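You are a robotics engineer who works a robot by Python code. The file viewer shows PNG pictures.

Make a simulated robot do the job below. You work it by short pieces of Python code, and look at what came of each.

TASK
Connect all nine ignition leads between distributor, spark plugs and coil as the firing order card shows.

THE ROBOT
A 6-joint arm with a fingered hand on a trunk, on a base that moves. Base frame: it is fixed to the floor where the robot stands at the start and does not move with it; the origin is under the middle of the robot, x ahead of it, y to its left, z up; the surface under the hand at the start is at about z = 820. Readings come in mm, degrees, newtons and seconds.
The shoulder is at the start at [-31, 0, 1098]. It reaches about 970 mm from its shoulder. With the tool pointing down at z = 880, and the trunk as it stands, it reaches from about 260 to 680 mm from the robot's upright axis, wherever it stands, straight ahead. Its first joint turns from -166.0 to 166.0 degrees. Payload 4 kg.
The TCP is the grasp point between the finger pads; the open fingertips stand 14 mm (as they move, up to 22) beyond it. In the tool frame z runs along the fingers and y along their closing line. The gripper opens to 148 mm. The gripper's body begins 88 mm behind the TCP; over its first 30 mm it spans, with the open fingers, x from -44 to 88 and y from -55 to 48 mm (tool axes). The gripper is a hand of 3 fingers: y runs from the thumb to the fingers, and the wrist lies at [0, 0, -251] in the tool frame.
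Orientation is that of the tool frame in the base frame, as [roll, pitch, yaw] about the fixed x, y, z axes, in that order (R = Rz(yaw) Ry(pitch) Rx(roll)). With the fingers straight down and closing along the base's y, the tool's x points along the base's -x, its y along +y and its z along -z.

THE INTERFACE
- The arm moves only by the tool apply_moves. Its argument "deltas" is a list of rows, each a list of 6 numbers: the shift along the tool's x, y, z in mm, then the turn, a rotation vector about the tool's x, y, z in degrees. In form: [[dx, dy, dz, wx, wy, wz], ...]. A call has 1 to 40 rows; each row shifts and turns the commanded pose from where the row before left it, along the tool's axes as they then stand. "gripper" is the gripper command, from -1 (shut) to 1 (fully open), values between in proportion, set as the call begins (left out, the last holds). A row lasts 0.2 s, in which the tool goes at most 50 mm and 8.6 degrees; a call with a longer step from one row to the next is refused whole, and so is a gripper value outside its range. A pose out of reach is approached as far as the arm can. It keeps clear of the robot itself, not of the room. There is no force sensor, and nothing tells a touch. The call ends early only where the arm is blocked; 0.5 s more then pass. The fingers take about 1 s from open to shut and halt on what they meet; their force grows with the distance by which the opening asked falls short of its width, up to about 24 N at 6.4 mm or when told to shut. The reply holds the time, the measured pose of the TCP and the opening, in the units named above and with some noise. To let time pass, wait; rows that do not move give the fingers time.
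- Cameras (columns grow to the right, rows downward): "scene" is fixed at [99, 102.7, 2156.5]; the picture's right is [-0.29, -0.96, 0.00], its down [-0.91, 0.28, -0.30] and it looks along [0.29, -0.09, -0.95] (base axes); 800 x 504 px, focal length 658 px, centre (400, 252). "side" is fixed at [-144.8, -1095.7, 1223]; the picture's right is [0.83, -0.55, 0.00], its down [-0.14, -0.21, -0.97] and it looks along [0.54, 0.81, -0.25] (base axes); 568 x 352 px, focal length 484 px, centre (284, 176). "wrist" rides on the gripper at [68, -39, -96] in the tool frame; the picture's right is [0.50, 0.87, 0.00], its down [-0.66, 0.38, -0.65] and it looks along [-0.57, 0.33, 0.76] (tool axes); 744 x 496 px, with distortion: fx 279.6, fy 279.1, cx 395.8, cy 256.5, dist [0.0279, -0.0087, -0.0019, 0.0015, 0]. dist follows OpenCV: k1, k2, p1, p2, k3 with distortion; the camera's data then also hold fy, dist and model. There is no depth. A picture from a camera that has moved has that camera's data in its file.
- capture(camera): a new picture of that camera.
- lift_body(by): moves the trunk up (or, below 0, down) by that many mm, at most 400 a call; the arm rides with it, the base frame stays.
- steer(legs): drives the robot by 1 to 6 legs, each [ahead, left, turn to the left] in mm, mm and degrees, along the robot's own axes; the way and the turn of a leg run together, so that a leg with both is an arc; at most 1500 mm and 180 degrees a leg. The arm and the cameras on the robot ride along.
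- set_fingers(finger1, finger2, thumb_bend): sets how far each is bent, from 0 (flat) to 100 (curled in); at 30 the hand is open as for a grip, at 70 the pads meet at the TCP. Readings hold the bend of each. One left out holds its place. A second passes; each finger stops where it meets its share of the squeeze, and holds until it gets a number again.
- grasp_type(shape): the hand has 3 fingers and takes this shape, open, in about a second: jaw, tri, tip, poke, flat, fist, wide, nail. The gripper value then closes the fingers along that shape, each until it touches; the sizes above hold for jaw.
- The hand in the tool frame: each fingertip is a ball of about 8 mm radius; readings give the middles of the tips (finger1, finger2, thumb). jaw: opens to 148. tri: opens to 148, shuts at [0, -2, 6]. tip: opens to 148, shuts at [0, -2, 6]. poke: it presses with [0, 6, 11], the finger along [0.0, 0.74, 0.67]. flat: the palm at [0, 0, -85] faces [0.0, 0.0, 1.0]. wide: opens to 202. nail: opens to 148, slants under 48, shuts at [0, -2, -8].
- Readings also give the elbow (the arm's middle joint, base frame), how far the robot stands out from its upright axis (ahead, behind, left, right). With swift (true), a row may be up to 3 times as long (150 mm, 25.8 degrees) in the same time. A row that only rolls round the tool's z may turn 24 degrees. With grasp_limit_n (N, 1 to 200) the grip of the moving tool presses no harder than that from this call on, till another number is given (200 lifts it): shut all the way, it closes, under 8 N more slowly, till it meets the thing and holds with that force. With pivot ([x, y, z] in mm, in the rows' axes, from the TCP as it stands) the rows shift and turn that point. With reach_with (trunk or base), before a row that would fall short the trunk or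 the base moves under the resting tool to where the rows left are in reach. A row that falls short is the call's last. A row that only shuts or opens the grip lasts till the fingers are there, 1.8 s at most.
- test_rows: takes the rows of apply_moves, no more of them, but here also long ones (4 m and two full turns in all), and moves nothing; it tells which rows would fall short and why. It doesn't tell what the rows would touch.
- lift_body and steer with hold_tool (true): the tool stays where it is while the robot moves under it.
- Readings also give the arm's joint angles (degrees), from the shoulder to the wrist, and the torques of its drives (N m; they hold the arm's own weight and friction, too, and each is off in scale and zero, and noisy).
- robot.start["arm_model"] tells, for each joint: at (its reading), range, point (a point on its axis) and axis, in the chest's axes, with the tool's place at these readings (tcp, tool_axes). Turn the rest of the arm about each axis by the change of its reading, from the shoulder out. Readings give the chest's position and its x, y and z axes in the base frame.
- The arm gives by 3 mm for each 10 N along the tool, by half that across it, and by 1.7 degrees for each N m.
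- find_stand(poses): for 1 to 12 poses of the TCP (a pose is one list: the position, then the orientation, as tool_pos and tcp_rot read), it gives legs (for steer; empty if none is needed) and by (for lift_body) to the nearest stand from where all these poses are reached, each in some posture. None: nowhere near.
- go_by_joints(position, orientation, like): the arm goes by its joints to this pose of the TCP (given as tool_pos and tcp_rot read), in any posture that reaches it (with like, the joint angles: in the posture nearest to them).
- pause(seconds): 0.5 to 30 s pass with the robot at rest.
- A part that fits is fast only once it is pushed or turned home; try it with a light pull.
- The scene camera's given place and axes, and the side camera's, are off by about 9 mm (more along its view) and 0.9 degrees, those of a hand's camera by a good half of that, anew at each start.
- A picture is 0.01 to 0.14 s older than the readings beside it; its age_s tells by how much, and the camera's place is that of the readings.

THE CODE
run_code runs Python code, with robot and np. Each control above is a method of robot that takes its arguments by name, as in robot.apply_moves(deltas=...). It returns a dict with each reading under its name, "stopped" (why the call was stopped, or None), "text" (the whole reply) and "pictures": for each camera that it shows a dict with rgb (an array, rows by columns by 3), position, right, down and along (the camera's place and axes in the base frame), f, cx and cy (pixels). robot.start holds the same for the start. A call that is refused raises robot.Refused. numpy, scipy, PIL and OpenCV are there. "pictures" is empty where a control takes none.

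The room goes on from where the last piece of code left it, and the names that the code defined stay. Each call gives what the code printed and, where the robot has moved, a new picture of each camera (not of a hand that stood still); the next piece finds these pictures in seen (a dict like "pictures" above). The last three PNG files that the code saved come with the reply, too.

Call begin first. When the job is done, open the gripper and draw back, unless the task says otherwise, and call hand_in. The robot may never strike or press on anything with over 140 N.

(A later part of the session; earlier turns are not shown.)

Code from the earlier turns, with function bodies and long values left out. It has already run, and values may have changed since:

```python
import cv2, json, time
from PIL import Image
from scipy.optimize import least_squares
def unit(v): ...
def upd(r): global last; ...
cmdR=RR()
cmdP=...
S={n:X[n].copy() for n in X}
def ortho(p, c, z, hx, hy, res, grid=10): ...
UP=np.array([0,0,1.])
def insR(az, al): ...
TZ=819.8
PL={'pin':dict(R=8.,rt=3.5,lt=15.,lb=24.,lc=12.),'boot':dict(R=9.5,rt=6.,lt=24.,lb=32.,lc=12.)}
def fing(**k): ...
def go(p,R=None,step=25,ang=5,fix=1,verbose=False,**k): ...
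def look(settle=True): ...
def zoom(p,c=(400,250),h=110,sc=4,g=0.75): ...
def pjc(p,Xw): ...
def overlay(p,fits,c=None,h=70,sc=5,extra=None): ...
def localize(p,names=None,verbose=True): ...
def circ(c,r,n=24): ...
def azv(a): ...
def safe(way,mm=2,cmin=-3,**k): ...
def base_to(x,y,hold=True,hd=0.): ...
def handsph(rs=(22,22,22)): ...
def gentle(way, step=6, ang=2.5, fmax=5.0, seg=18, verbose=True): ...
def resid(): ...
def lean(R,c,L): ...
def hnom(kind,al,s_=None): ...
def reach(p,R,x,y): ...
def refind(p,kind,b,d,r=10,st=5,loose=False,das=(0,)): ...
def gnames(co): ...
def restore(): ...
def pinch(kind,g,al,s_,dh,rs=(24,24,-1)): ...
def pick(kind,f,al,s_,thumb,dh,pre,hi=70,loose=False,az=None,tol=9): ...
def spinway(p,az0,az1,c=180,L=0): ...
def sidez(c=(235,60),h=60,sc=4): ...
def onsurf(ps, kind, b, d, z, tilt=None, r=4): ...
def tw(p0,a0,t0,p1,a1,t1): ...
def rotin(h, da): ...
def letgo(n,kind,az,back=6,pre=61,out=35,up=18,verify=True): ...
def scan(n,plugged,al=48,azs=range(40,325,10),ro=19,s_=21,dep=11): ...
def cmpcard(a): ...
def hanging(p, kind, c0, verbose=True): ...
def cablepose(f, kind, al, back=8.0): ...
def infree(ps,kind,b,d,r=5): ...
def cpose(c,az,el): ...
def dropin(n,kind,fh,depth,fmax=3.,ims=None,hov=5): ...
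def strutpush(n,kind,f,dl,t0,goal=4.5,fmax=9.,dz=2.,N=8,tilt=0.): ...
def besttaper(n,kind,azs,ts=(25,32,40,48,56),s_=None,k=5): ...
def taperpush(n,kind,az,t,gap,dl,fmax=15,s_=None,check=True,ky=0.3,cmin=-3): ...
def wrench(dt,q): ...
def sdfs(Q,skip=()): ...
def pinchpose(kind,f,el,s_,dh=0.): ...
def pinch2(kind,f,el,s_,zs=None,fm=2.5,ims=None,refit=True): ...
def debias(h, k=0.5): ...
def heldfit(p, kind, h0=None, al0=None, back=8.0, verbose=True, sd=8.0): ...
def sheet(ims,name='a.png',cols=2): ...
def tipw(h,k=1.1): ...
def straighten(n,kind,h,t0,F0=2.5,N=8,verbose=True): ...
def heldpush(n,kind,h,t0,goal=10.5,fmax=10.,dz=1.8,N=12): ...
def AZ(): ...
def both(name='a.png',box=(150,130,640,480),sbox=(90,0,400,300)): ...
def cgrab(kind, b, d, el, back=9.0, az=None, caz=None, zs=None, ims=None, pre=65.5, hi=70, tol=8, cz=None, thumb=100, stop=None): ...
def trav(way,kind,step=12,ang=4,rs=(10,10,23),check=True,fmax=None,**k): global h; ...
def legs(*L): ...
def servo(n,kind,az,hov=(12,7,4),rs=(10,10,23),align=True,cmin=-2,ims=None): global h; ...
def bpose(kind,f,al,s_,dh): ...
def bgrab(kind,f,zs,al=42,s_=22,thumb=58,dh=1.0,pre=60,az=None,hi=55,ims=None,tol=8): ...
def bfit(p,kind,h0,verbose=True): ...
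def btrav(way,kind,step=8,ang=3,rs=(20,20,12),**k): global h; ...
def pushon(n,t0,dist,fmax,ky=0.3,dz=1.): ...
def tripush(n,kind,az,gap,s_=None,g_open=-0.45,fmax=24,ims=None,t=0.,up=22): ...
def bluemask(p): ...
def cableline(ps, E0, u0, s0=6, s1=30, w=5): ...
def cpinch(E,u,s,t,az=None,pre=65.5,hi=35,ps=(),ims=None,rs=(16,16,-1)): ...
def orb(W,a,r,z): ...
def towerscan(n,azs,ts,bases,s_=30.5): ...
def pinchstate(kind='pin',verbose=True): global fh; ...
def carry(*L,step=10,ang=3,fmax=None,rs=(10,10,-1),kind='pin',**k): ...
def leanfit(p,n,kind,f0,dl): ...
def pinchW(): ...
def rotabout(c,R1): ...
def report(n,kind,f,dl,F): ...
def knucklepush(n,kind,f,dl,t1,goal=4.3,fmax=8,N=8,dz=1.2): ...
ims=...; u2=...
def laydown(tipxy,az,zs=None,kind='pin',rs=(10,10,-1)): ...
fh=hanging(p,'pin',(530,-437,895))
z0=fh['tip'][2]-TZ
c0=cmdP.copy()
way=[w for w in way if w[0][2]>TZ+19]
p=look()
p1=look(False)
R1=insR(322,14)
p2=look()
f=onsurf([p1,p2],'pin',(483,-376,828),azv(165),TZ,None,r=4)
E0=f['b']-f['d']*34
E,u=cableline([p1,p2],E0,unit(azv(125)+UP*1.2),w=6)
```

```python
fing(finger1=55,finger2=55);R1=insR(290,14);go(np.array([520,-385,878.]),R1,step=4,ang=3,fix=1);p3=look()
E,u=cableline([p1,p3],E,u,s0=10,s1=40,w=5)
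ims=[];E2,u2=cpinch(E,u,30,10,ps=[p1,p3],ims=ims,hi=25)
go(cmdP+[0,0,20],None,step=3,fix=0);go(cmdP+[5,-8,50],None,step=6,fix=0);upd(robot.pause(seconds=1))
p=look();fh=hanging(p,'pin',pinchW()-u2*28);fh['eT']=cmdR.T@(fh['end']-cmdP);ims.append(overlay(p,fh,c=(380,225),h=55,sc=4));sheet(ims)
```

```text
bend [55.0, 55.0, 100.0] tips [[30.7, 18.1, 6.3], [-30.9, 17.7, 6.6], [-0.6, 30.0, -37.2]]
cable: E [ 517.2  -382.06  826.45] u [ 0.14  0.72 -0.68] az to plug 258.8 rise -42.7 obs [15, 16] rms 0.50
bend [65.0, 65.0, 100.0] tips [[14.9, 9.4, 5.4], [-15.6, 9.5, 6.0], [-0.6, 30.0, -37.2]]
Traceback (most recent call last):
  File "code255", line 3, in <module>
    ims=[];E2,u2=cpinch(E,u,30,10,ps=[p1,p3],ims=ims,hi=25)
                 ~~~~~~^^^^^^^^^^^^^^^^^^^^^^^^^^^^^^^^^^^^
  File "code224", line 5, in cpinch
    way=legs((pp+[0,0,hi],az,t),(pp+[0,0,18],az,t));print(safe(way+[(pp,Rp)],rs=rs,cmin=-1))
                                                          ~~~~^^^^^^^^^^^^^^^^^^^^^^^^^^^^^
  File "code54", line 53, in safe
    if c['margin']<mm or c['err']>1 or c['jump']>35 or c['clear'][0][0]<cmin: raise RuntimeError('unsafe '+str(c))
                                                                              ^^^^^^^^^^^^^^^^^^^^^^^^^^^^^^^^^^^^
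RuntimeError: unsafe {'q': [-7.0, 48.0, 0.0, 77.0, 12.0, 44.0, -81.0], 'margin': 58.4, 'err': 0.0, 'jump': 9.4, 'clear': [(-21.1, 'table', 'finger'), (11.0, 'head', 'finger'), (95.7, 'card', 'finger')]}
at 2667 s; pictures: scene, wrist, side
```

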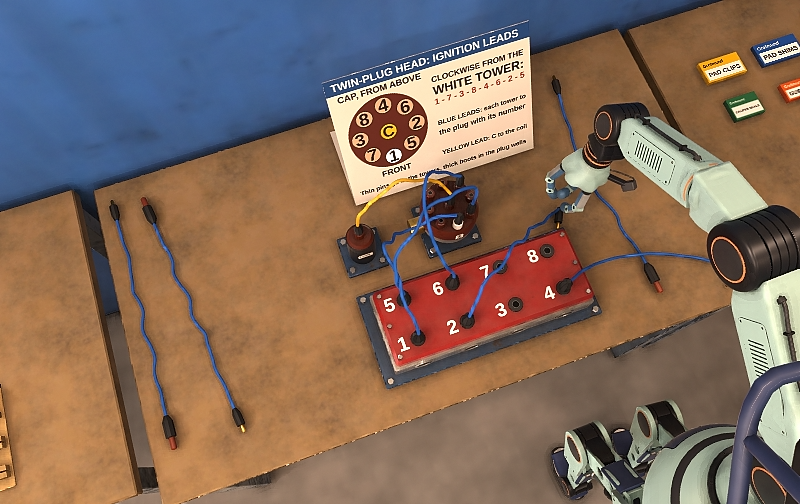

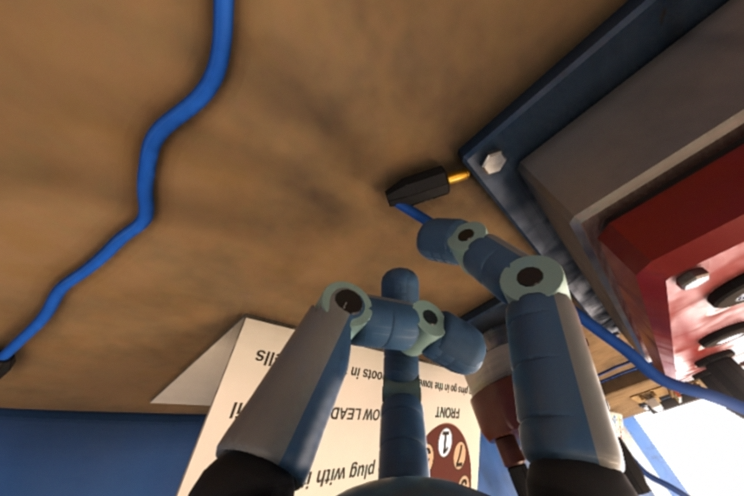

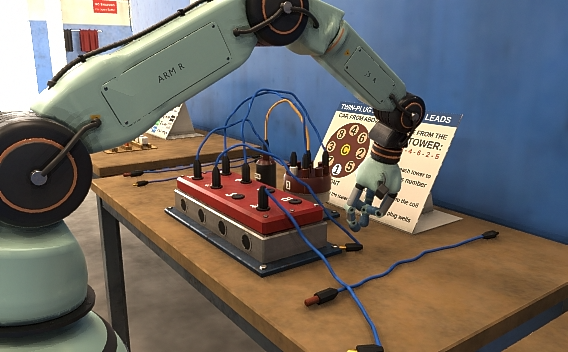

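```python
def fingermask(p):
    if 'fmask' in p: return p['fmask']
    T=p['tips'];rs=[np.hypot(*T[i][:2]) for i in range(2)]+[-1 if T[2][2]<-15 else abs(T[2][1])]
    H=handsph(rs)[:42];W=p['tp']+H[:,:3]@p['tR'].T;U=pjc(p,W);M=np.zeros((496,744),np.uint8)
    for (a,b),w,r in zip(U,W,H[:,3]):
        if r>15: continue
        v=w-p['position'];d_=np.linalg.norm(v);cs=max(0.5,v@p['along']/d_)
        if -300<a<1000 and -300<b<800: cv2.circle(M,(int(a),int(b)),int(279*(r+1)/d_/cs**1.5),1,-1)
    p['fmask']=cv2.dilate(M,np.ones((3,3),np.uint8));return p['fmask']
def cableline(ps,E0,u0,s0=6,s1=30,w=5,su=1.):
    from scipy.ndimage import map_coordinates
    E=np.array(E0,float);u=unit(u0)
    for ww in (w*1.6,w,w*0.85):
        obs=[]
        for p in ps:
            M=bluemask(p);FM=fingermask(p)
            for s in np.arange(s0,s1+.1,2.):
                X=E+u*s;a,b=pjc(p,np.array([X,X+u]));sc=np.linalg.norm(b-a);pxmm=279/np.linalg.norm(X-p['position']);t=(b-a)/sc;n_=np.array([-t[1],t[0]])
                k=np.linspace(-ww,ww,41)*pxmm;U=a+k[:,None]*n_;v=map_coordinates(M,[U[:,1],U[:,0]],order=1);v=np.clip(v-0.25,0,1)
                fm=map_coordinates(FM,[U[:,1],U[:,0]],order=0)>0
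                if v.max()<0.1 or v[0]>0.3*v.max() or v[-1]>0.3*v.max() or (fm&(v>0.3*v.max())).any(): continue
                v=np.minimum(v,0.6*v.max());obs.append((p,s,a+n_*(v@k/v.sum()),n_))
        e1=unit(np.cross(u,UP));e2=np.cross(u,e1)
        def res(x):
            E2=E+e1*x[0]+e2*x[1];u2=unit(u+e1*x[2]+e2*x[3])
            return np.r_[[(pjc(p,(E2+u2*s)[None])[0]-c)@n_ for p,s,c,n_ in obs],(E2-E0)/2.5,(u2-unit(u0))*2.*su]
        r=least_squares(res,np.zeros(4),loss='soft_l1',f_scale=0.4);x=r.x;E=E+e1*x[0]+e2*x[1];u=unit(u+e1*x[2]+e2*x[3])
    print('cable: E',E,'u',u,'az to plug %.1f rise %.1f'%(np.degrees(np.arctan2(-u[1],-u[0]))%360,np.degrees(np.arcsin(u[2]))),'obs',[sum(o[0] is p for o in obs) for p in ps],'rms %.2f'%np.sqrt(np.mean(r.fun[:-6]**2)))
    return E,u
fing(finger1=55,finger2=55);R1=insR(335,5);print(safe([(np.array([545,-385,880.]),R1)],rs=(31,31,-1)));go(np.array([545,-385,880.]),R1,step=4,ang=3,fix=1);p4=look()
f=onsurf([p3,p4],'pin',(484,-376,828),azv(165),TZ,None,r=3);E0=f['b']-f['d']*34;print(E0)
E,u=cableline([p1,p2,p3,p4],E0,unit(azv(119)+UP*0.8),s0=8,s1=40,w=5)
sheet([overlay(q_,f,c=pjc(q_,E[None]+u*15)[0],h=60,sc=4,extra=E+np.arange(0,44,4.)[:,None]*u) for q_ in (p1,p3,p4)],cols=3)
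```

```text
bend [55.0, 55.0, 100.0] tips [[31.1, 17.9, 6.3], [-31.2, 18.0, 5.6], [-0.6, 30.0, -37.2]]
{'q': [-8.0, 50.0, 0.0, 59.0, 2.0, 66.0, -148.0], 'margin': 23.9, 'err': 0.0, 'jump': 5.0, 'clear': [(38.5, 'head', 'finger'), (47.1, 'table', 'finger'), (118.7, 'card', 'finger')]}
fit [ 482.53 -374.06  829.56] [-0.96  0.25  0.09] az 165.2 tilt 5.4 roll -20 107 282 0.34
[ 515.26 -382.69  826.37]
cable: E [ 515.26 -383.82  827.6 ] u [-0.36  0.7   0.62] az to plug 297.4 rise 38.1 obs [17, 6, 16, 12] rms 0.54
at 2673 s; pictures: scene, wrist, side, a.png
```

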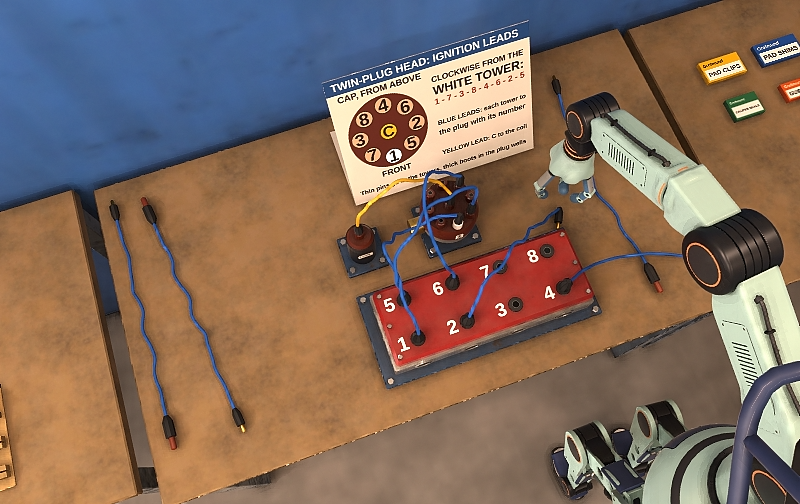

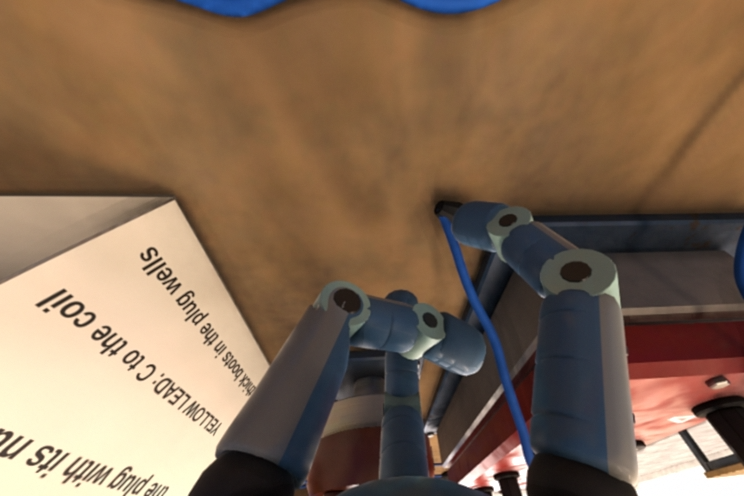

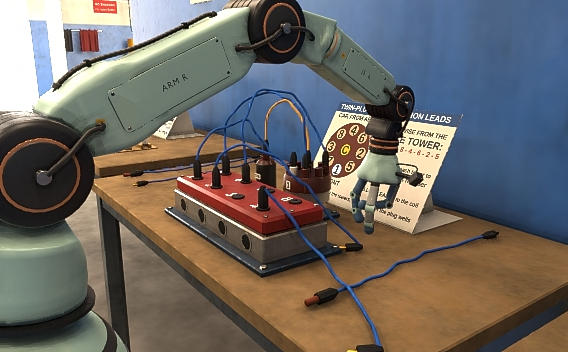

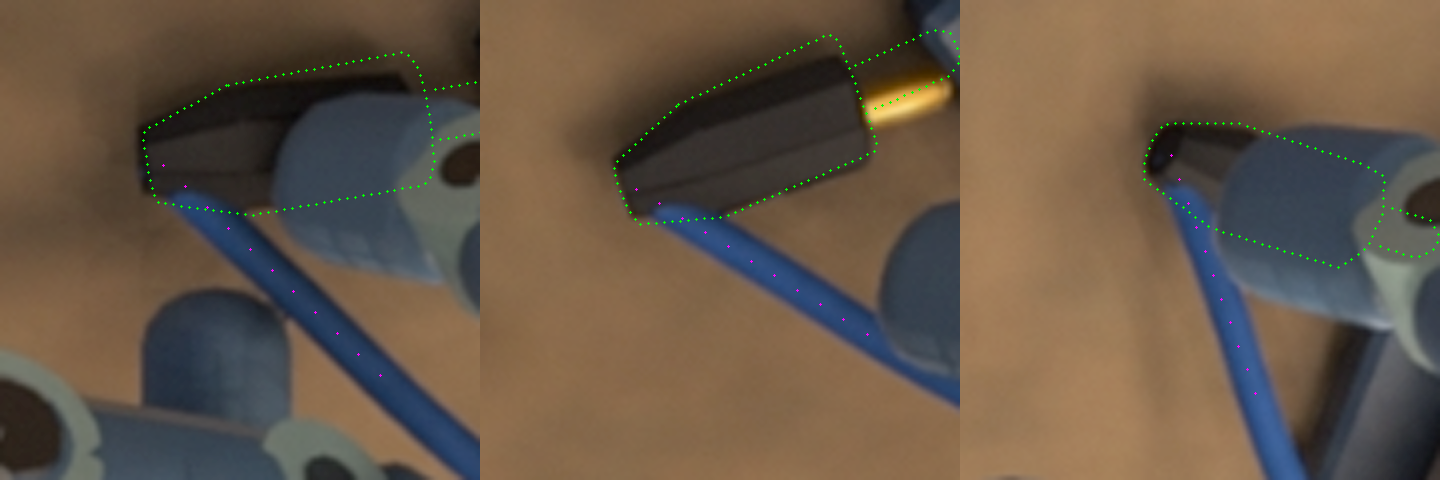

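```python
ims=[];E2,u2=cpinch(E,u,30,5,ps=[p1,p3,p4],ims=ims,hi=28)
go(cmdP+[0,0,20],None,step=3,fix=0);go(cmdP+[12,-22,48],None,step=6,fix=0);upd(robot.pause(seconds=1))
p=look();fh=hanging(p,'pin',pinchW()-u2*28);fh['eT']=cmdR.T@(fh['end']-cmdP);ims.append(overlay(p,fh,c=(380,225),h=55,sc=4))
if fh['n']>60:
    Ej=laydown(np.array([519,-390.])+azv(298)[:2]*45,298);print(Ej,resid());p=look()
    f=onsurf(p,'pin',Ej+azv(298)*34,azv(298),TZ,None,r=4);print(f['b']-f['d']*34,pinchW());ims.append(overlay(p,f,c=(365,205),h=55,sc=4))
sheet(ims,cols=3)
```

```text
bend [65.0, 64.0, 100.0] tips [[15.9, 8.3, 6.4], [-15.6, 9.1, 6.4], [-0.6, 30.0, -37.2]]
{'q': [-9.0, 45.0, 0.0, 75.0, 4.0, 53.0, -111.0], 'margin': 29.8, 'err': 0.0, 'jump': 6.3, 'clear': [(11.6, 'head', 'finger'), (18.6, 'table', 'finger'), (120.1, 'cap', 'finger')]}
cable: E [ 516.05 -383.74  827.98] u [-0.4   0.69  0.61] az to plug 300.5 rise 37.2 obs [12, 11, 7, 12] rms 0.73
down True [-0.12 -0.03 -0.11] left 0.0
bend [69.0, 69.0, 100.0] tips [[10.0, 2.9, 6.0], [-8.6, 2.8, 6.4], [0.5, 28.1, -39.7]]
gap 18.6
hang: tip [ 533.92 -408.57  843.57] d [ 0.03 -0.03 -1.  ] end [ 532.23 -406.9   893.81] end-pinch [ 14.84 -19.74 -20.62] 86 99 0.26
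{'q': [-9.0, 44.0, 0.0, 76.0, 4.0, 53.0, -111.0], 'margin': 54.1, 'err': 0.0, 'jump': 2.3, 'clear': [(17.8, 'head', 'finger'), (23.2, 'table', 'finger'), (128.2, 'cap', 'finger')]}
[ 519.14 -390.27  828.33] 0.6482445636311657
fit [ 535.38 -419.67  821.19] [ 0.07 -0.96 -0.26] az -85.6 tilt -15.1 roll -22 39 178 0.36
[ 532.88 -386.93  830.02] [ 503.5  -372.22  851.6 ]
at 2710 s; pictures: scene, wrist, side, a.png
```

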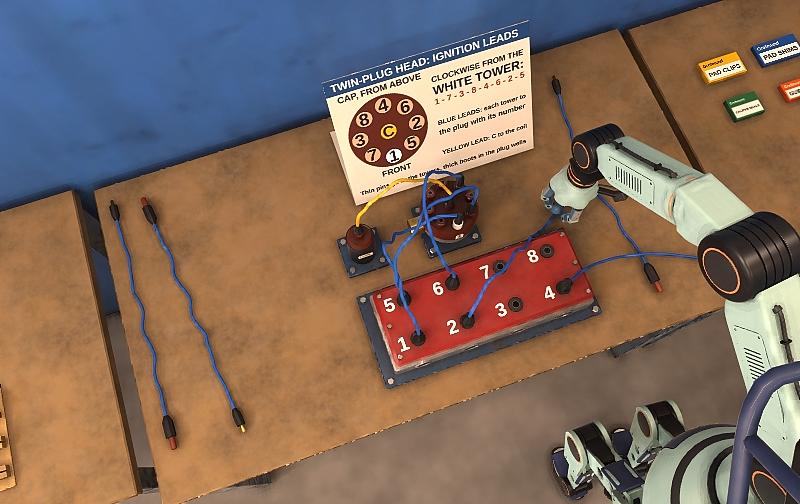

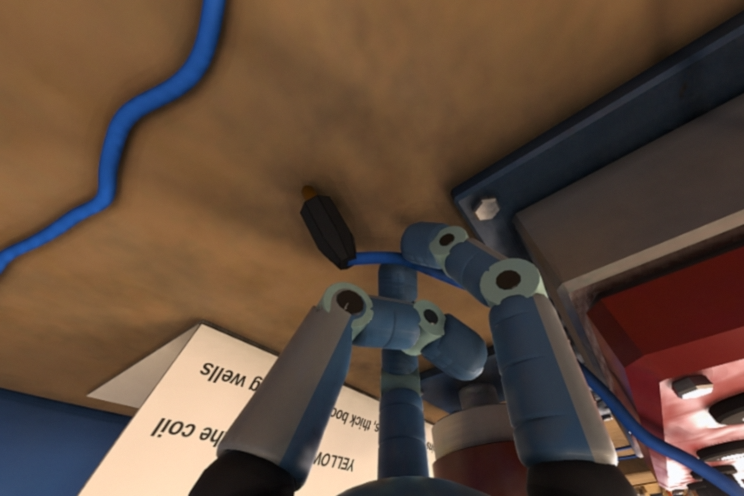

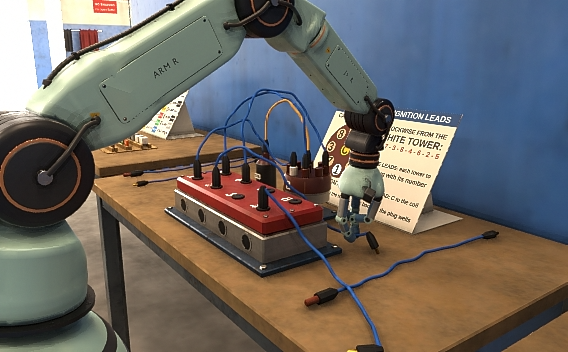

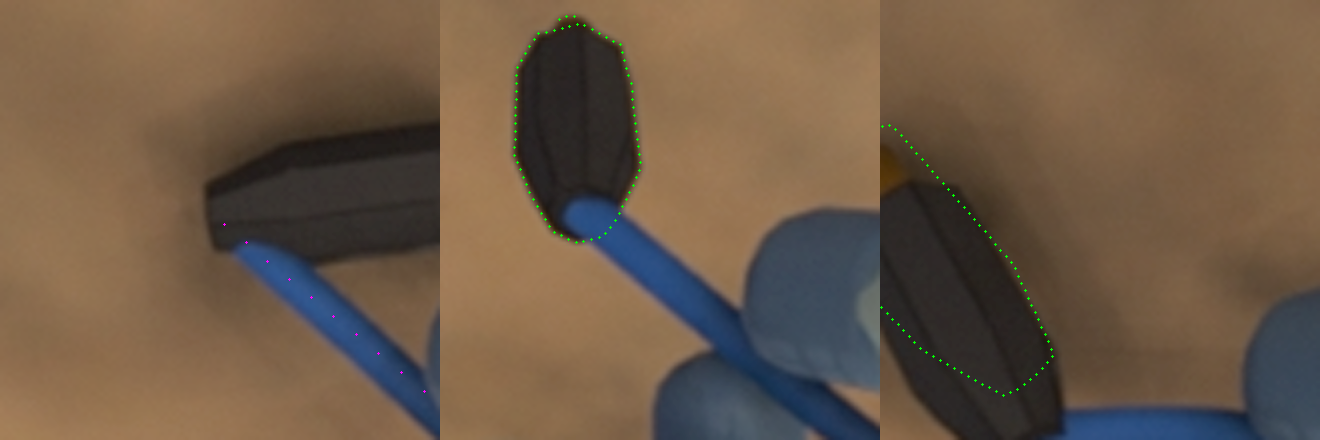

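```python
go(cmdP+azv(120)*11+[0,0,-2],None,step=2,fix=0);upd(robot.pause(seconds=0.5));go(cmdP+azv(300)*6+[0,0,-2],None,step=2,fix=0);p=look()
f=onsurf(p,'pin',Ej+azv(298)*34,azv(298),TZ,None,r=5);print(f['b']-f['d']*34,pinchW());Image.fromarray(overlay(p,f,c=(360,215),h=70,sc=5)).save('a.png')
```

```text
fit [ 539.43 -417.02  817.28] [ 0.29 -0.85 -0.44] az -71.0 tilt -25.9 roll 5 97 174 0.30
[ 529.49 -388.1   832.15] [ 500.83 -367.61  847.39]
at 2714 s; pictures: scene, wrist, side, a.png
```

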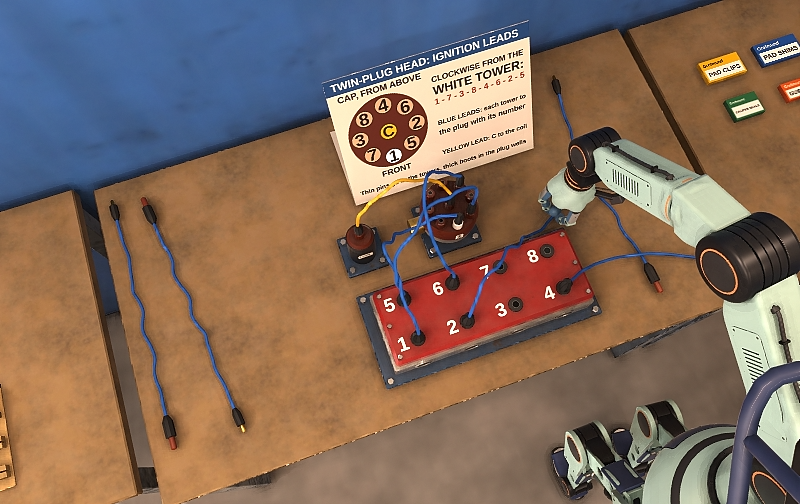

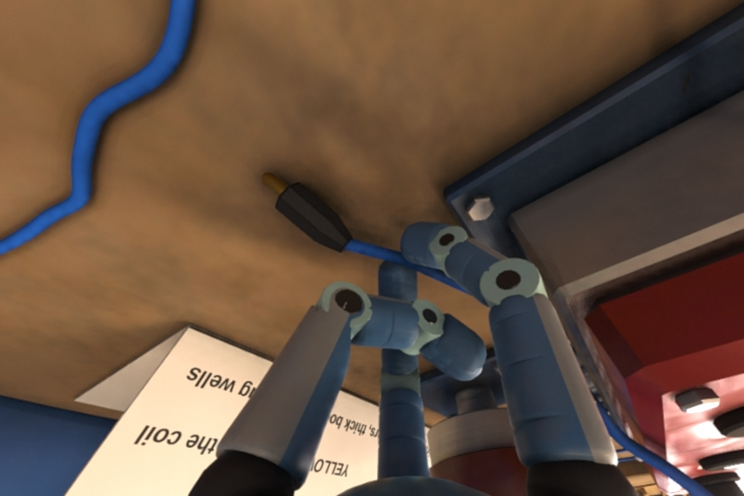

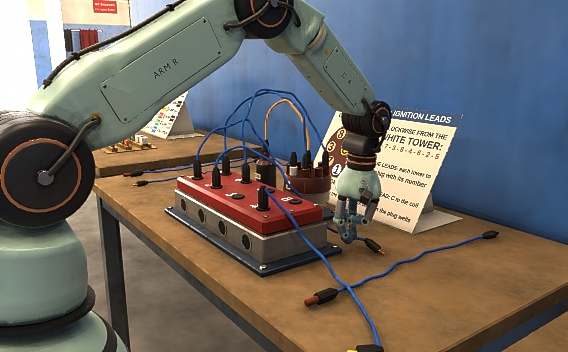

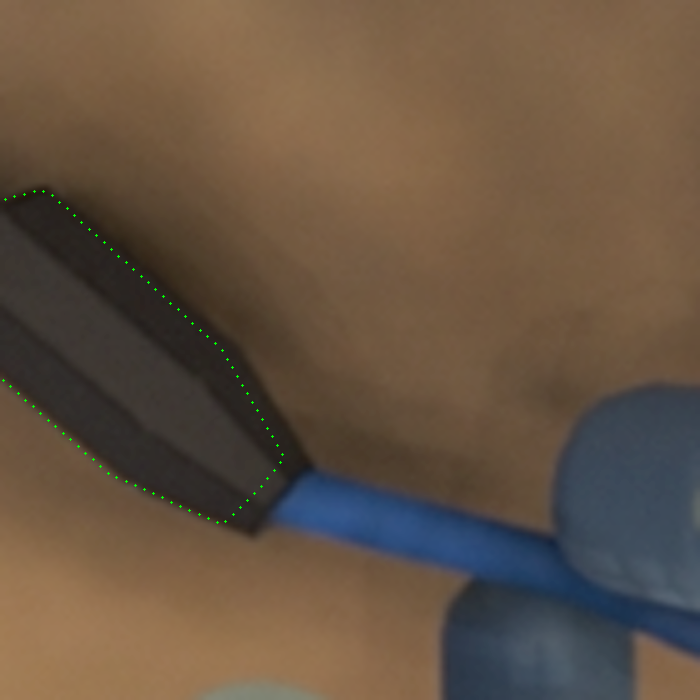

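```python
fing(finger1=65.5,finger2=65.5);upd(robot.pause(seconds=0.7));p1=look()
Image.fromarray(ortho(p1,(530,-405),828,55,65,0.18)).save('a.png')
```

```text
bend [65.0, 65.0, 100.0] tips [[14.8, 9.4, 6.2], [-14.5, 8.7, 5.9], [0.7, 28.2, -39.1]]
at 2716 s; pictures: scene, wrist, side, a.png
```

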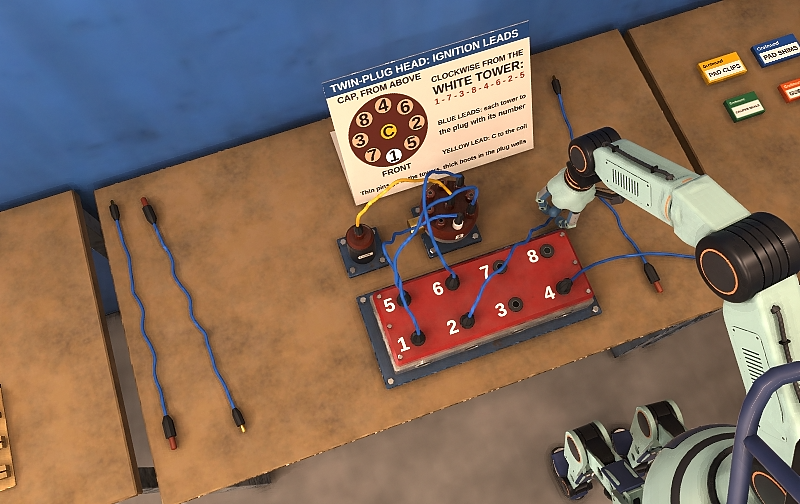

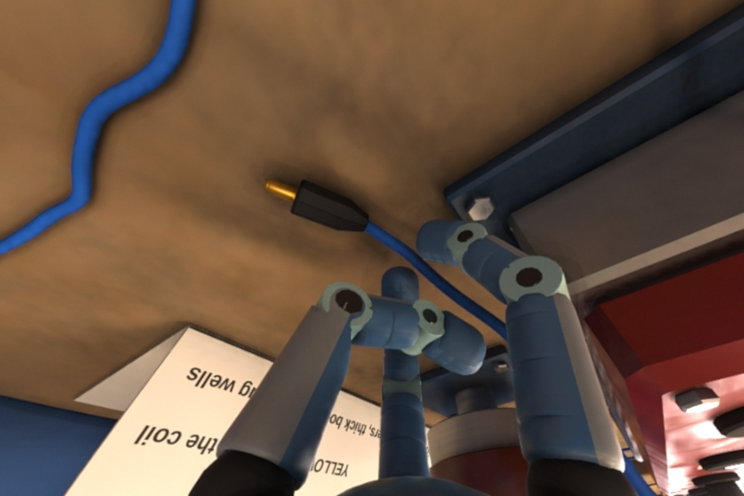

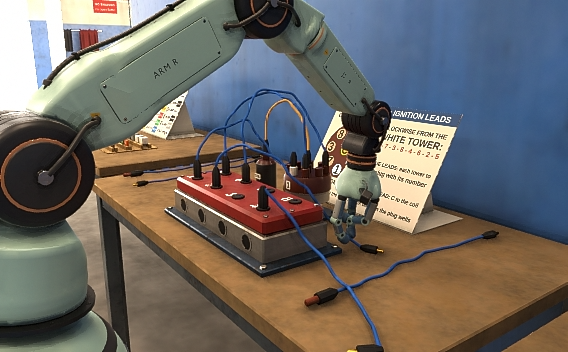

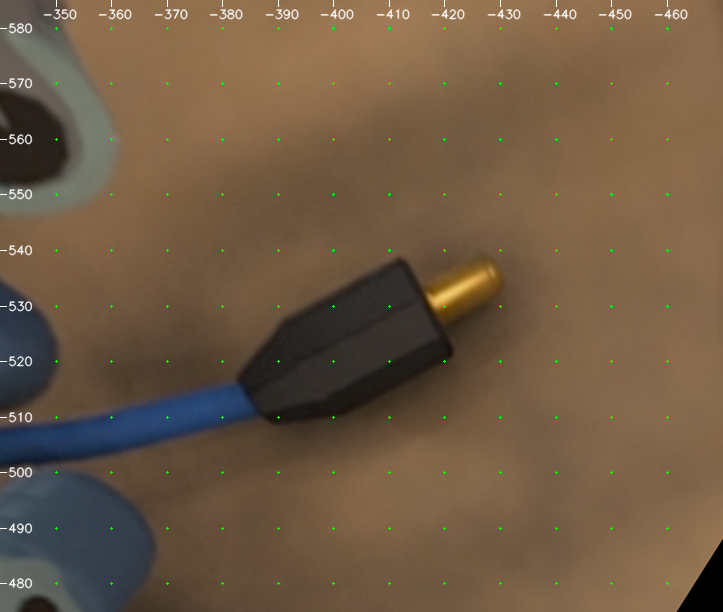

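```python
go(cmdP+azv(298)*12+[0,0,18],None,step=3,fix=0);R1=insR(330,0);go(np.array([522,-390,866.]),R1,step=3,ang=3,fix=1);p2=look()
f=onsurf([p1,p2],'pin',(530,-416,827.5),azv(298),TZ,0,r=2);E0=f['b']-f['d']*34;print(E0)
E,u=cableline([p1,p2],E0,unit(azv(118)+UP*0.4),s0=4,s1=22,w=5)
assert 5<np.degrees(np.arcsin(u[2]))<50
ims=[];E2,u2=cpinch(E,u,9.2,-6,ps=[p1,p2],ims=ims,hi=25)
go(cmdP+[0,0,20],None,step=3,fix=0);go(cmdP+[-3,6,50],None,step=6,fix=0);upd(robot.pause(seconds=1))
p=look();fh=hanging(p,'pin',pinchW()-u2*8);fh['eT']=cmdR.T@(fh['end']-cmdP);ims.append(overlay(p,fh,c=(390,235),h=55,sc=4));sheet(ims)
```

```text
fit [ 530.3  -417.3   827.54] [ 0.48 -0.88 -0.01] az -61.3 tilt -0.5 roll -3 279 352 0.22
[ 513.99 -387.48  827.83]
cable: E [ 514.03 -387.46  827.86] u [-0.43  0.82  0.38] az to plug 297.4 rise 22.1 obs [10, 0] rms 0.06
bend [65.0, 65.0, 100.0] tips [[14.8, 9.4, 6.2], [-14.5, 8.7, 5.9], [-0.2, 29.1, -38.2]]
{'q': [-12.0, 45.0, 0.0, 78.0, -10.0, 47.0, -99.0], 'margin': 41.5, 'err': 0.0, 'jump': 10.5, 'clear': [(3.2, 'table', 'finger'), (8.5, 'head', 'finger'), (126.2, 'cap', 'finger')]}
cable: E [ 513.79 -387.59  827.83] u [-0.36  0.89  0.27] az to plug 292.0 rise 15.4 obs [12, 0, 5] rms 0.42
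down True [ 0.05 -0.18  0.03] left 0.0
bend [70.0, 70.0, 100.0] tips [[8.5, 3.0, 4.4], [-9.0, 3.1, 5.8], [0.1, 27.9, -40.8]]
gap 17.6
hang: tip [ 513.9  -385.56  848.65] d [ 0.01 -0.02 -1.  ] end [ 513.48 -384.59  898.94] end-pinch [ 5.97 -8.99 -3.04] 75 105 0.29
at 2741 s; pictures: scene, wrist, side, a.png
```

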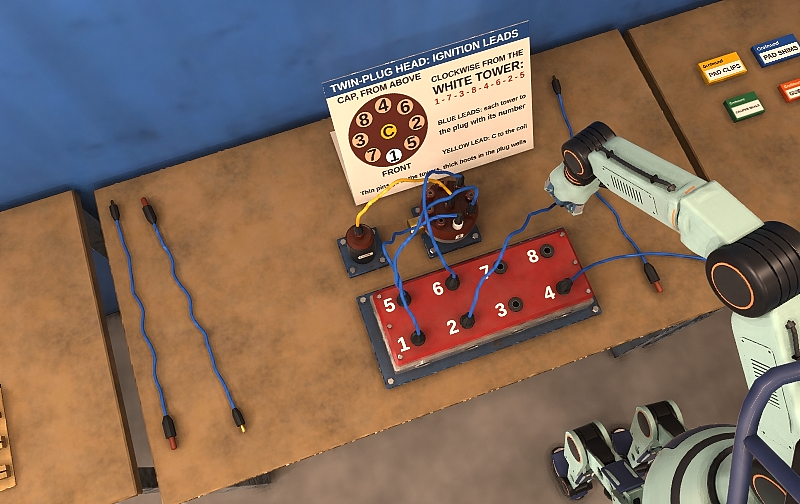

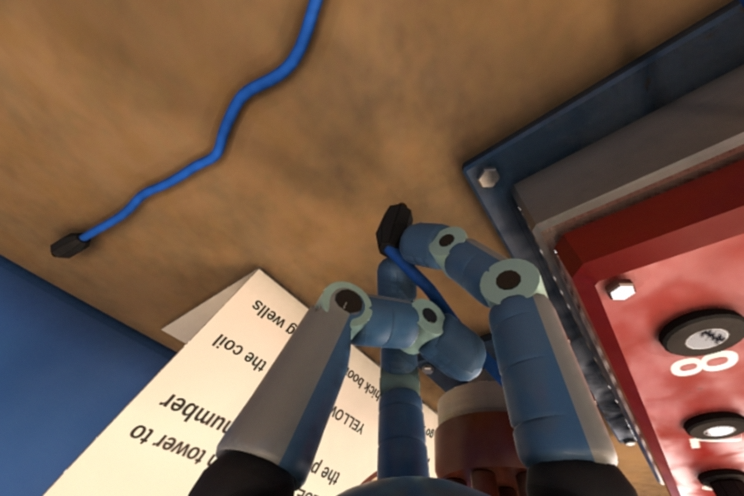

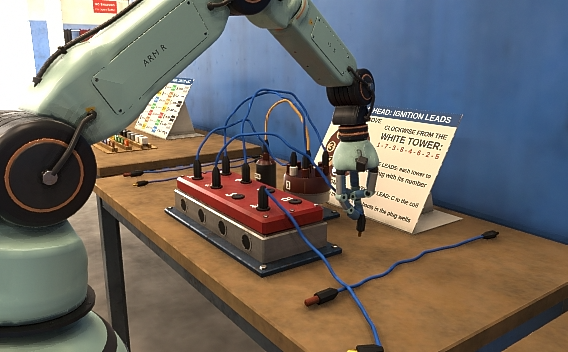

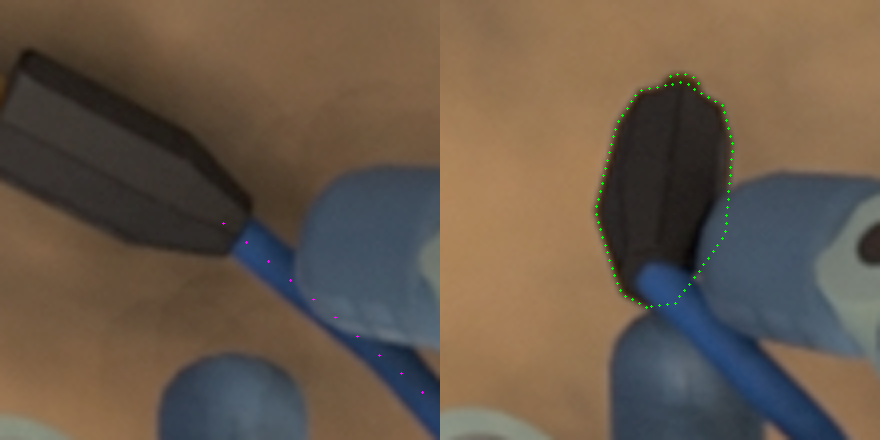

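```python
towerscan('T2',(262,272,282,292),(28,38,48),[(0,-400),(-60,-480)])
p,g=carry(((515,-345,985),290,8),((530,-290,1045),285,25),fmax=3.5)
```

```text
262 t28 -3 plug T5/finger m62@0,-400 | t38 -0 plug T5/finger m59@0,-400 | t48 2 plug T5/finger m59@-60,-480
272 t28 0 plug T5/finger m55@0,-400 | t38 4 plug T5/finger m53@0,-400 | t48 7 plug T5/finger m49@0,-400
282 t28 -3 plug T6/finger m48@0,-400 | t38 -0 plug T6/finger m45@0,-400 | t48 3 plug T6/finger m40@0,-400
292 t28 -4 plug T6/finger m41@0,-400 | t38 -3 plug T6/finger m36@0,-400 | t48 -2 plug T6/finger m30@0,-400
{'q': [-8.0, 41.0, 0.0, 52.0, 24.0, 82.0, -101.0], 'margin': 33.5, 'err': 0.0, 'jump': 4.5, 'clear': [(32.5, 'head', 'finger'), (92.7, 'table', 'finger'), (105.6, 'plug T5', 'finger')]}
az 290 al 62 yaw -10 len 11.1 d [ 0.02 -0.09] 107 gap 17.6 res 0.1
az 285 al 66 yaw -7 len 10.5 d [-0.02 -0.04] 102 gap 17.6 res 0.2
at 2756 s; pictures: scene, wrist, side
```

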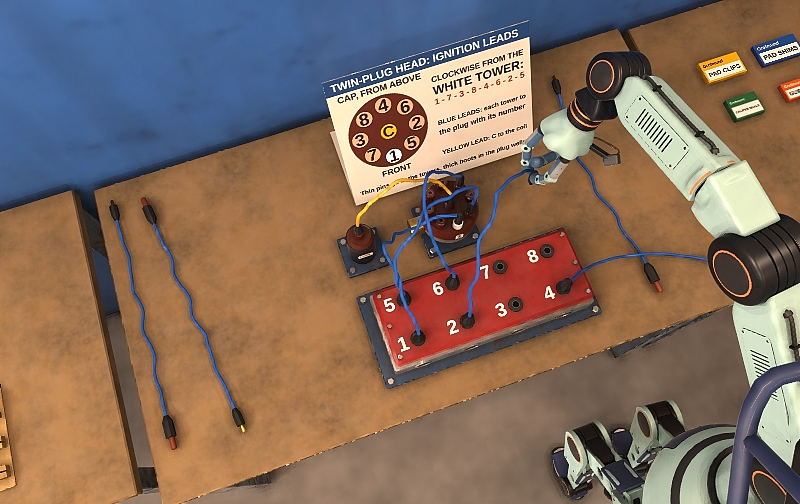

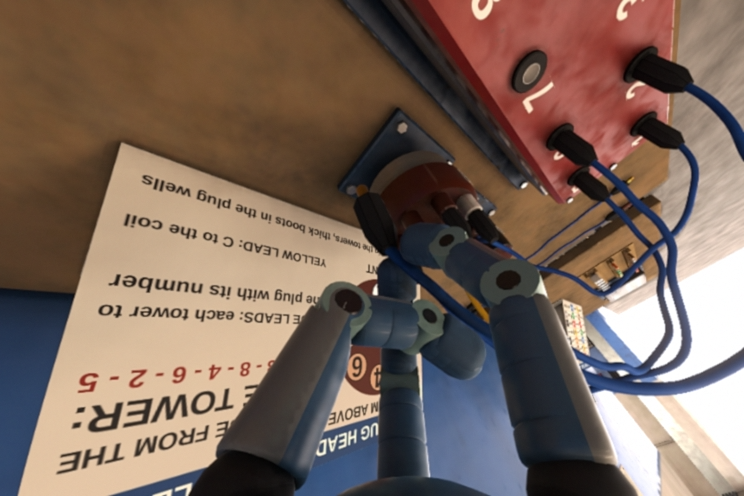

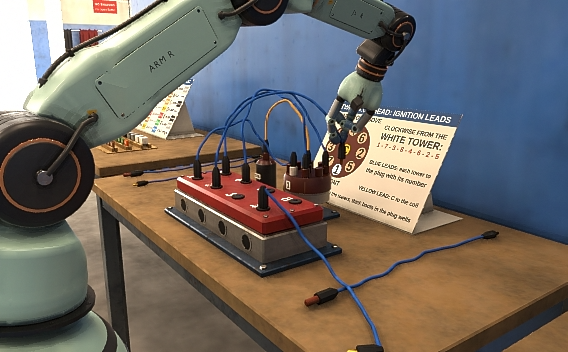

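```python
n='T2';base_to(-20,-420)
p,g=carry(((545,-245,1035),276,47),step=6,fmax=3.5);off=fh['tip']-cmdP
p,g=carry((S[n]+[0,-20,20]-off,274,48),step=5,fmax=3.5);off=fh['tip']-cmdP
p,g=carry((S[n]+[0,0,16]-off,274,48),step=4,fmax=3.5,cmin=-5)
upd(robot.pause(seconds=1.5));p,g=pinchstate();fh['dl']=localize(p);print(fh['tip']-S[n],fh['end']-pinchW())
Image.fromarray(overlay(p,fh,c=(375,235),h=75,sc=5,extra=circ(S[n]-fh['dl'],4))).save('a.png')
```

```text
base [-21.5, -421.6, -0.0] None []
{'q': [0.0, 36.0, 0.0, 73.0, 49.0, 76.0, -115.0], 'margin': 39.3, 'err': 0.0, 'jump': 8.0, 'clear': [(64.0, 'plug T5', 'finger'), (69.6, 'plug T6', 'finger'), (83.8, 'towers', 'finger')]}
az 276 al 50 yaw -18 len 11.2 d [-0.02  0.01] 123 gap 17.6 res 0.3
{'q': [-3.0, 36.0, 0.0, 73.0, 51.0, 72.0, -112.0], 'margin': 42.7, 'err': 0.0, 'jump': 3.3, 'clear': [(39.4, 'plug T5', 'finger'), (42.0, 'plug T6', 'finger'), (59.0, 'plug TC', 'finger')]}
az 274 al 52 yaw -15 len 11.3 d [0.03 0.01] 101 gap 17.6 res 0.5
{'q': [-5.0, 37.0, 0.0, 73.0, 51.0, 70.0, -112.0], 'margin': 44.5, 'err': 0.0, 'jump': 1.8, 'clear': [(27.4, 'plug T5', 'finger'), (31.7, 'plug T6', 'finger'), (40.1, 'plug TC', 'finger')]}
az 274 al 50 yaw -15 len 11.5 d [-0.01 -0.03] 115 gap 17.6 res 0.3
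az 274 al 61 yaw -11 len 10.1 d [-0.01 -0.02] 109 gap 17.6 res 0.3
rings [('T2', [-0.4, 0.0])] -> true minus believed [ 0.3  -0.1   0.09]
[-2.4  -2.59 18.29] [ 2.06 -1.98 -9.67]
at 2779 s; pictures: scene, wrist, side, a.png
```

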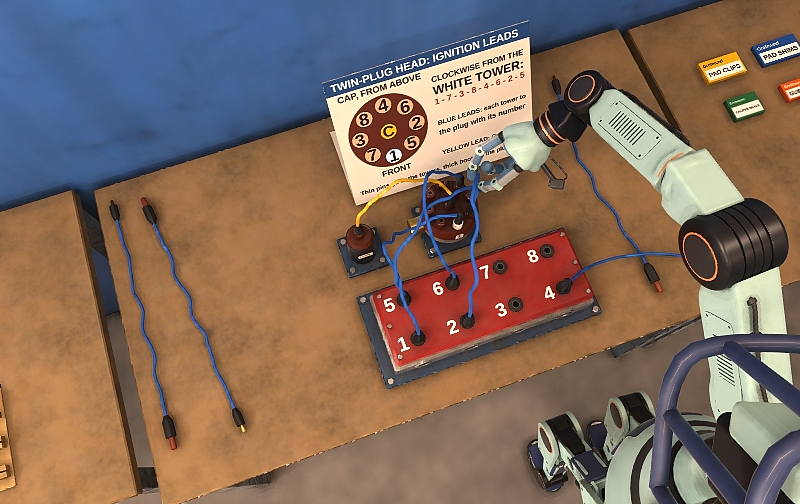

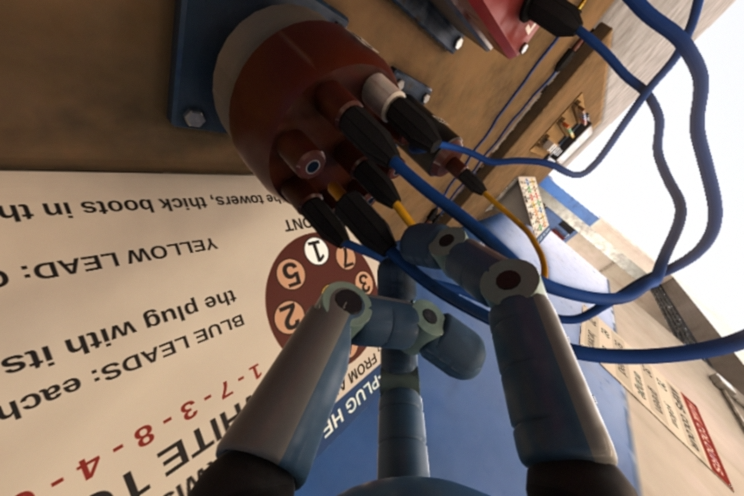

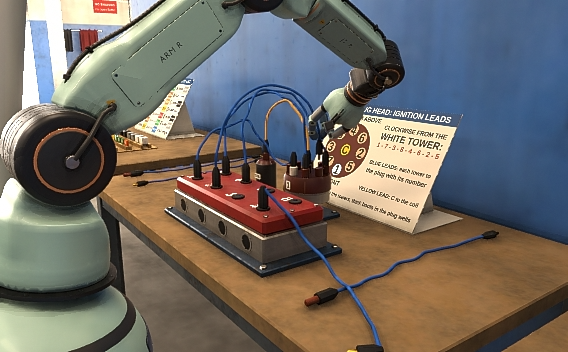

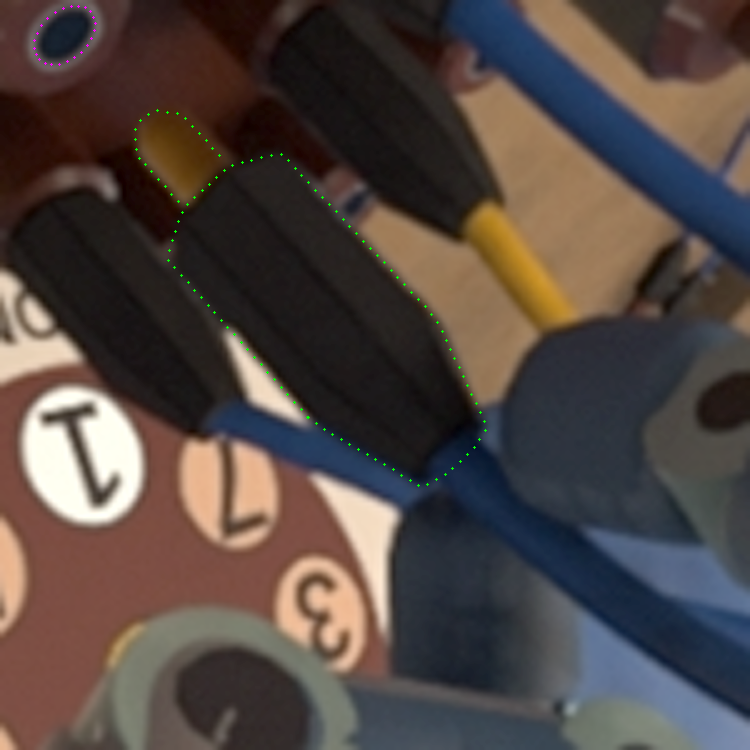

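```python
def avghang(kind='pin',k=3):
    global fh
    G=[pinchstate(kind)[1] for i in range(k)];G=[g for g in G if g['n']>=0.8*max(g['n'] for g in G)]
    e=np.mean([g['end'] for g in G],0);m=PL[kind];fh=dict(G[-1],end=e,tip=e-UP*(m['lt']+m['lb']+m['lc']));return fh
avghang();fh['dl']=localize(look(False))
ims=[];f,dl,t0=dropin(n,'pin',fh,8,ims=ims)
gap=f['b'][2]-(S[n]-dl)[2]
if gap<11 and f['n']>50:
    f,p=strutpush(n,'pin',f,dl,t0,goal=3.5,fmax=8,N=7,dz=1.5);ims.append(overlay(p,f,c=(370,225),h=60,sc=4,extra=circ(S[n]-dl,4)))
sheet(ims,cols=3)
```

```text
az 274 al 48 yaw -15 len 11.9 d [ 0.01 -0.  ] 109 gap 17.6 res 0.4
az 274 al 52 yaw -14 len 11.1 d [-0.   -0.02] 110 gap 17.6 res 0.2
az 274 al 51 yaw -14 len 11.3 d [ 0.   -0.01] 109 gap 17.6 res 0.4
rings [('T2', [-0.4, 0.0])] -> true minus believed [ 0.3  -0.1   0.09]
hang: tip [ 553.44 -181.89  959.  ] d [-0.02 -0.04 -1.  ] end [ 554.5  -179.94 1009.25] end-pinch [  4.04   1.48 -11.75] 94 154 0.32
rings [('T2', [0.1, 1.2])] -> true minus believed [ 0.21 -0.52 -0.47]
[  2.72   5.62 -62.47] [  2.8    5.36 -63.12]
-1.0:0.2 0.5:0.0 2.0:0.1 3.5:0.9 5.0:2.7 6.5:3.4 [-0.23  0.53  3.41]
T2 gap 9.8 dir [-0.04 -0.06 -1.  ] 94 156
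err [-1.5 -3. ] F [-0.2  0.5  2.9] gap 9.2 [0.   0.01] 81 [[9.0, 4.0, 5.0], [-9.0, 4.0, 6.0]]
err [0.5 0.6] F [-0.3  0.2  4.5] gap 8.4 [-0.02 -0.06] 93 [[9.0, 4.0, 5.0], [-9.0, 4.0, 6.0]]
err [-0.8 -2.3] F [-0.3 -0.7  0.5] gap 6.0 [0.04 0.09] 31 [[6.0, 3.0, 5.0], [-6.0, 2.0, 2.0]]
at 2797 s; pictures: scene, wrist, side, a.png
```

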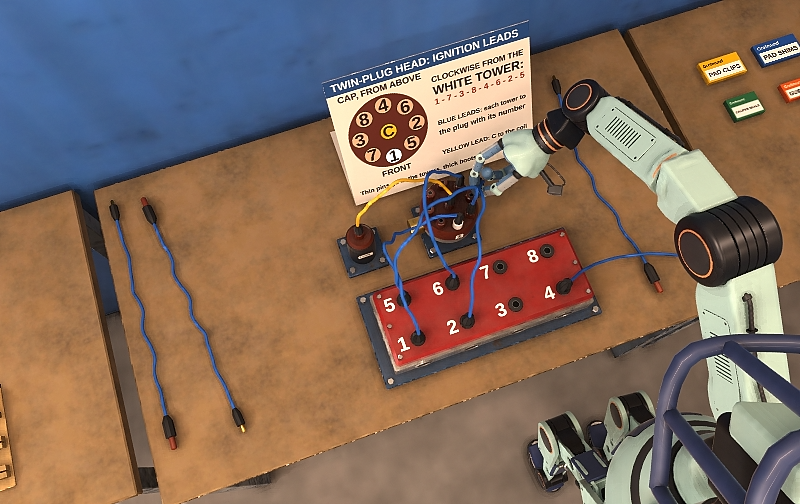

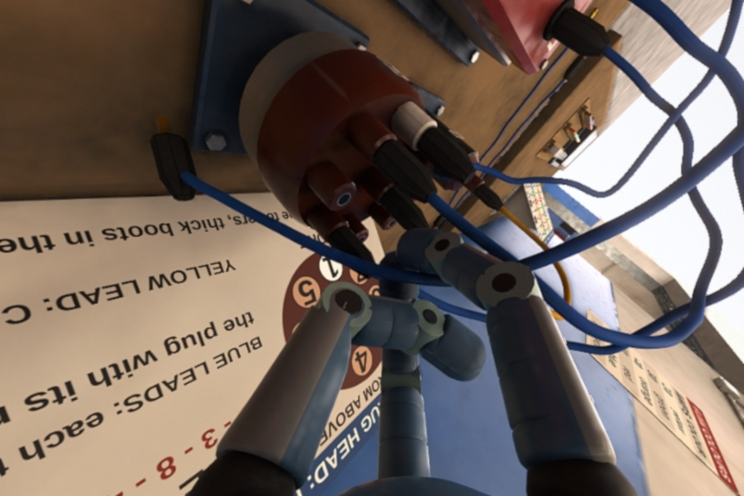

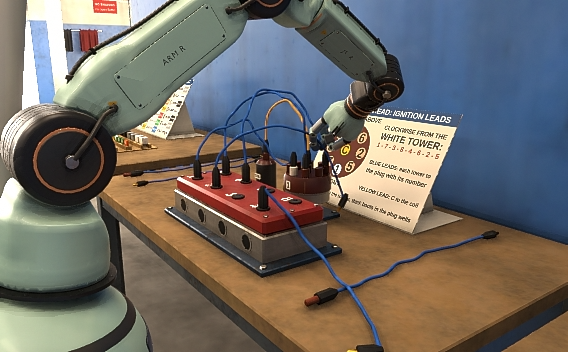

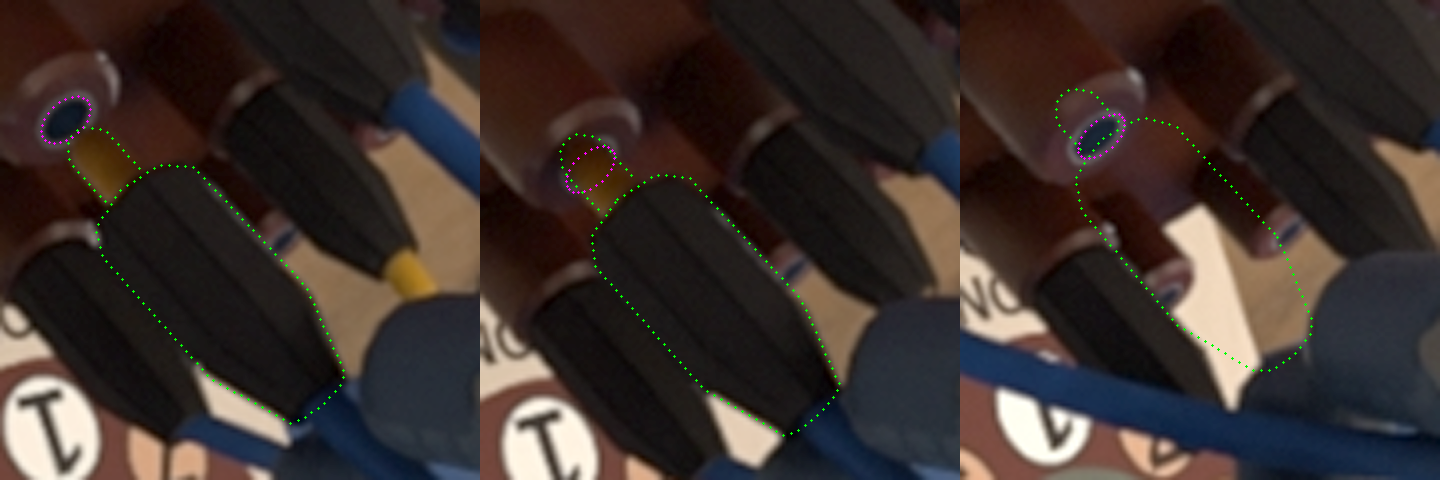

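```python
way=legs((cmdP+[0,-35,8],276,45),((548,-290,1010),285,28),((540,-360,965),295,12),((535,-405,925),298,5));print(safe(way,rs=(10,10,-1)))
print(gentle(way,step=6,ang=3,seg=22,fmax=3));upd(robot.pause(seconds=1));p=look();Image.fromarray(zoom(p,(370,230),130,3)).save('a.png')
```

```text
{'q': [0.0, 36.0, 0.0, 80.0, 5.0, 58.0, -121.0], 'margin': 39.1, 'err': 0.0, 'jump': 6.7, 'clear': [(40.7, 'plug T5', 'finger'), (45.3, 'plug T6', 'finger'), (58.2, 'towers', 'finger')]}
felt [0.5, 0.6, 0.9, 1.1, 1.8, 2.2, 2.0, 1.8, 2.0, 1.4, 1.0, 0.9]
True
at 2820 s; pictures: scene, wrist, side, a.png
```

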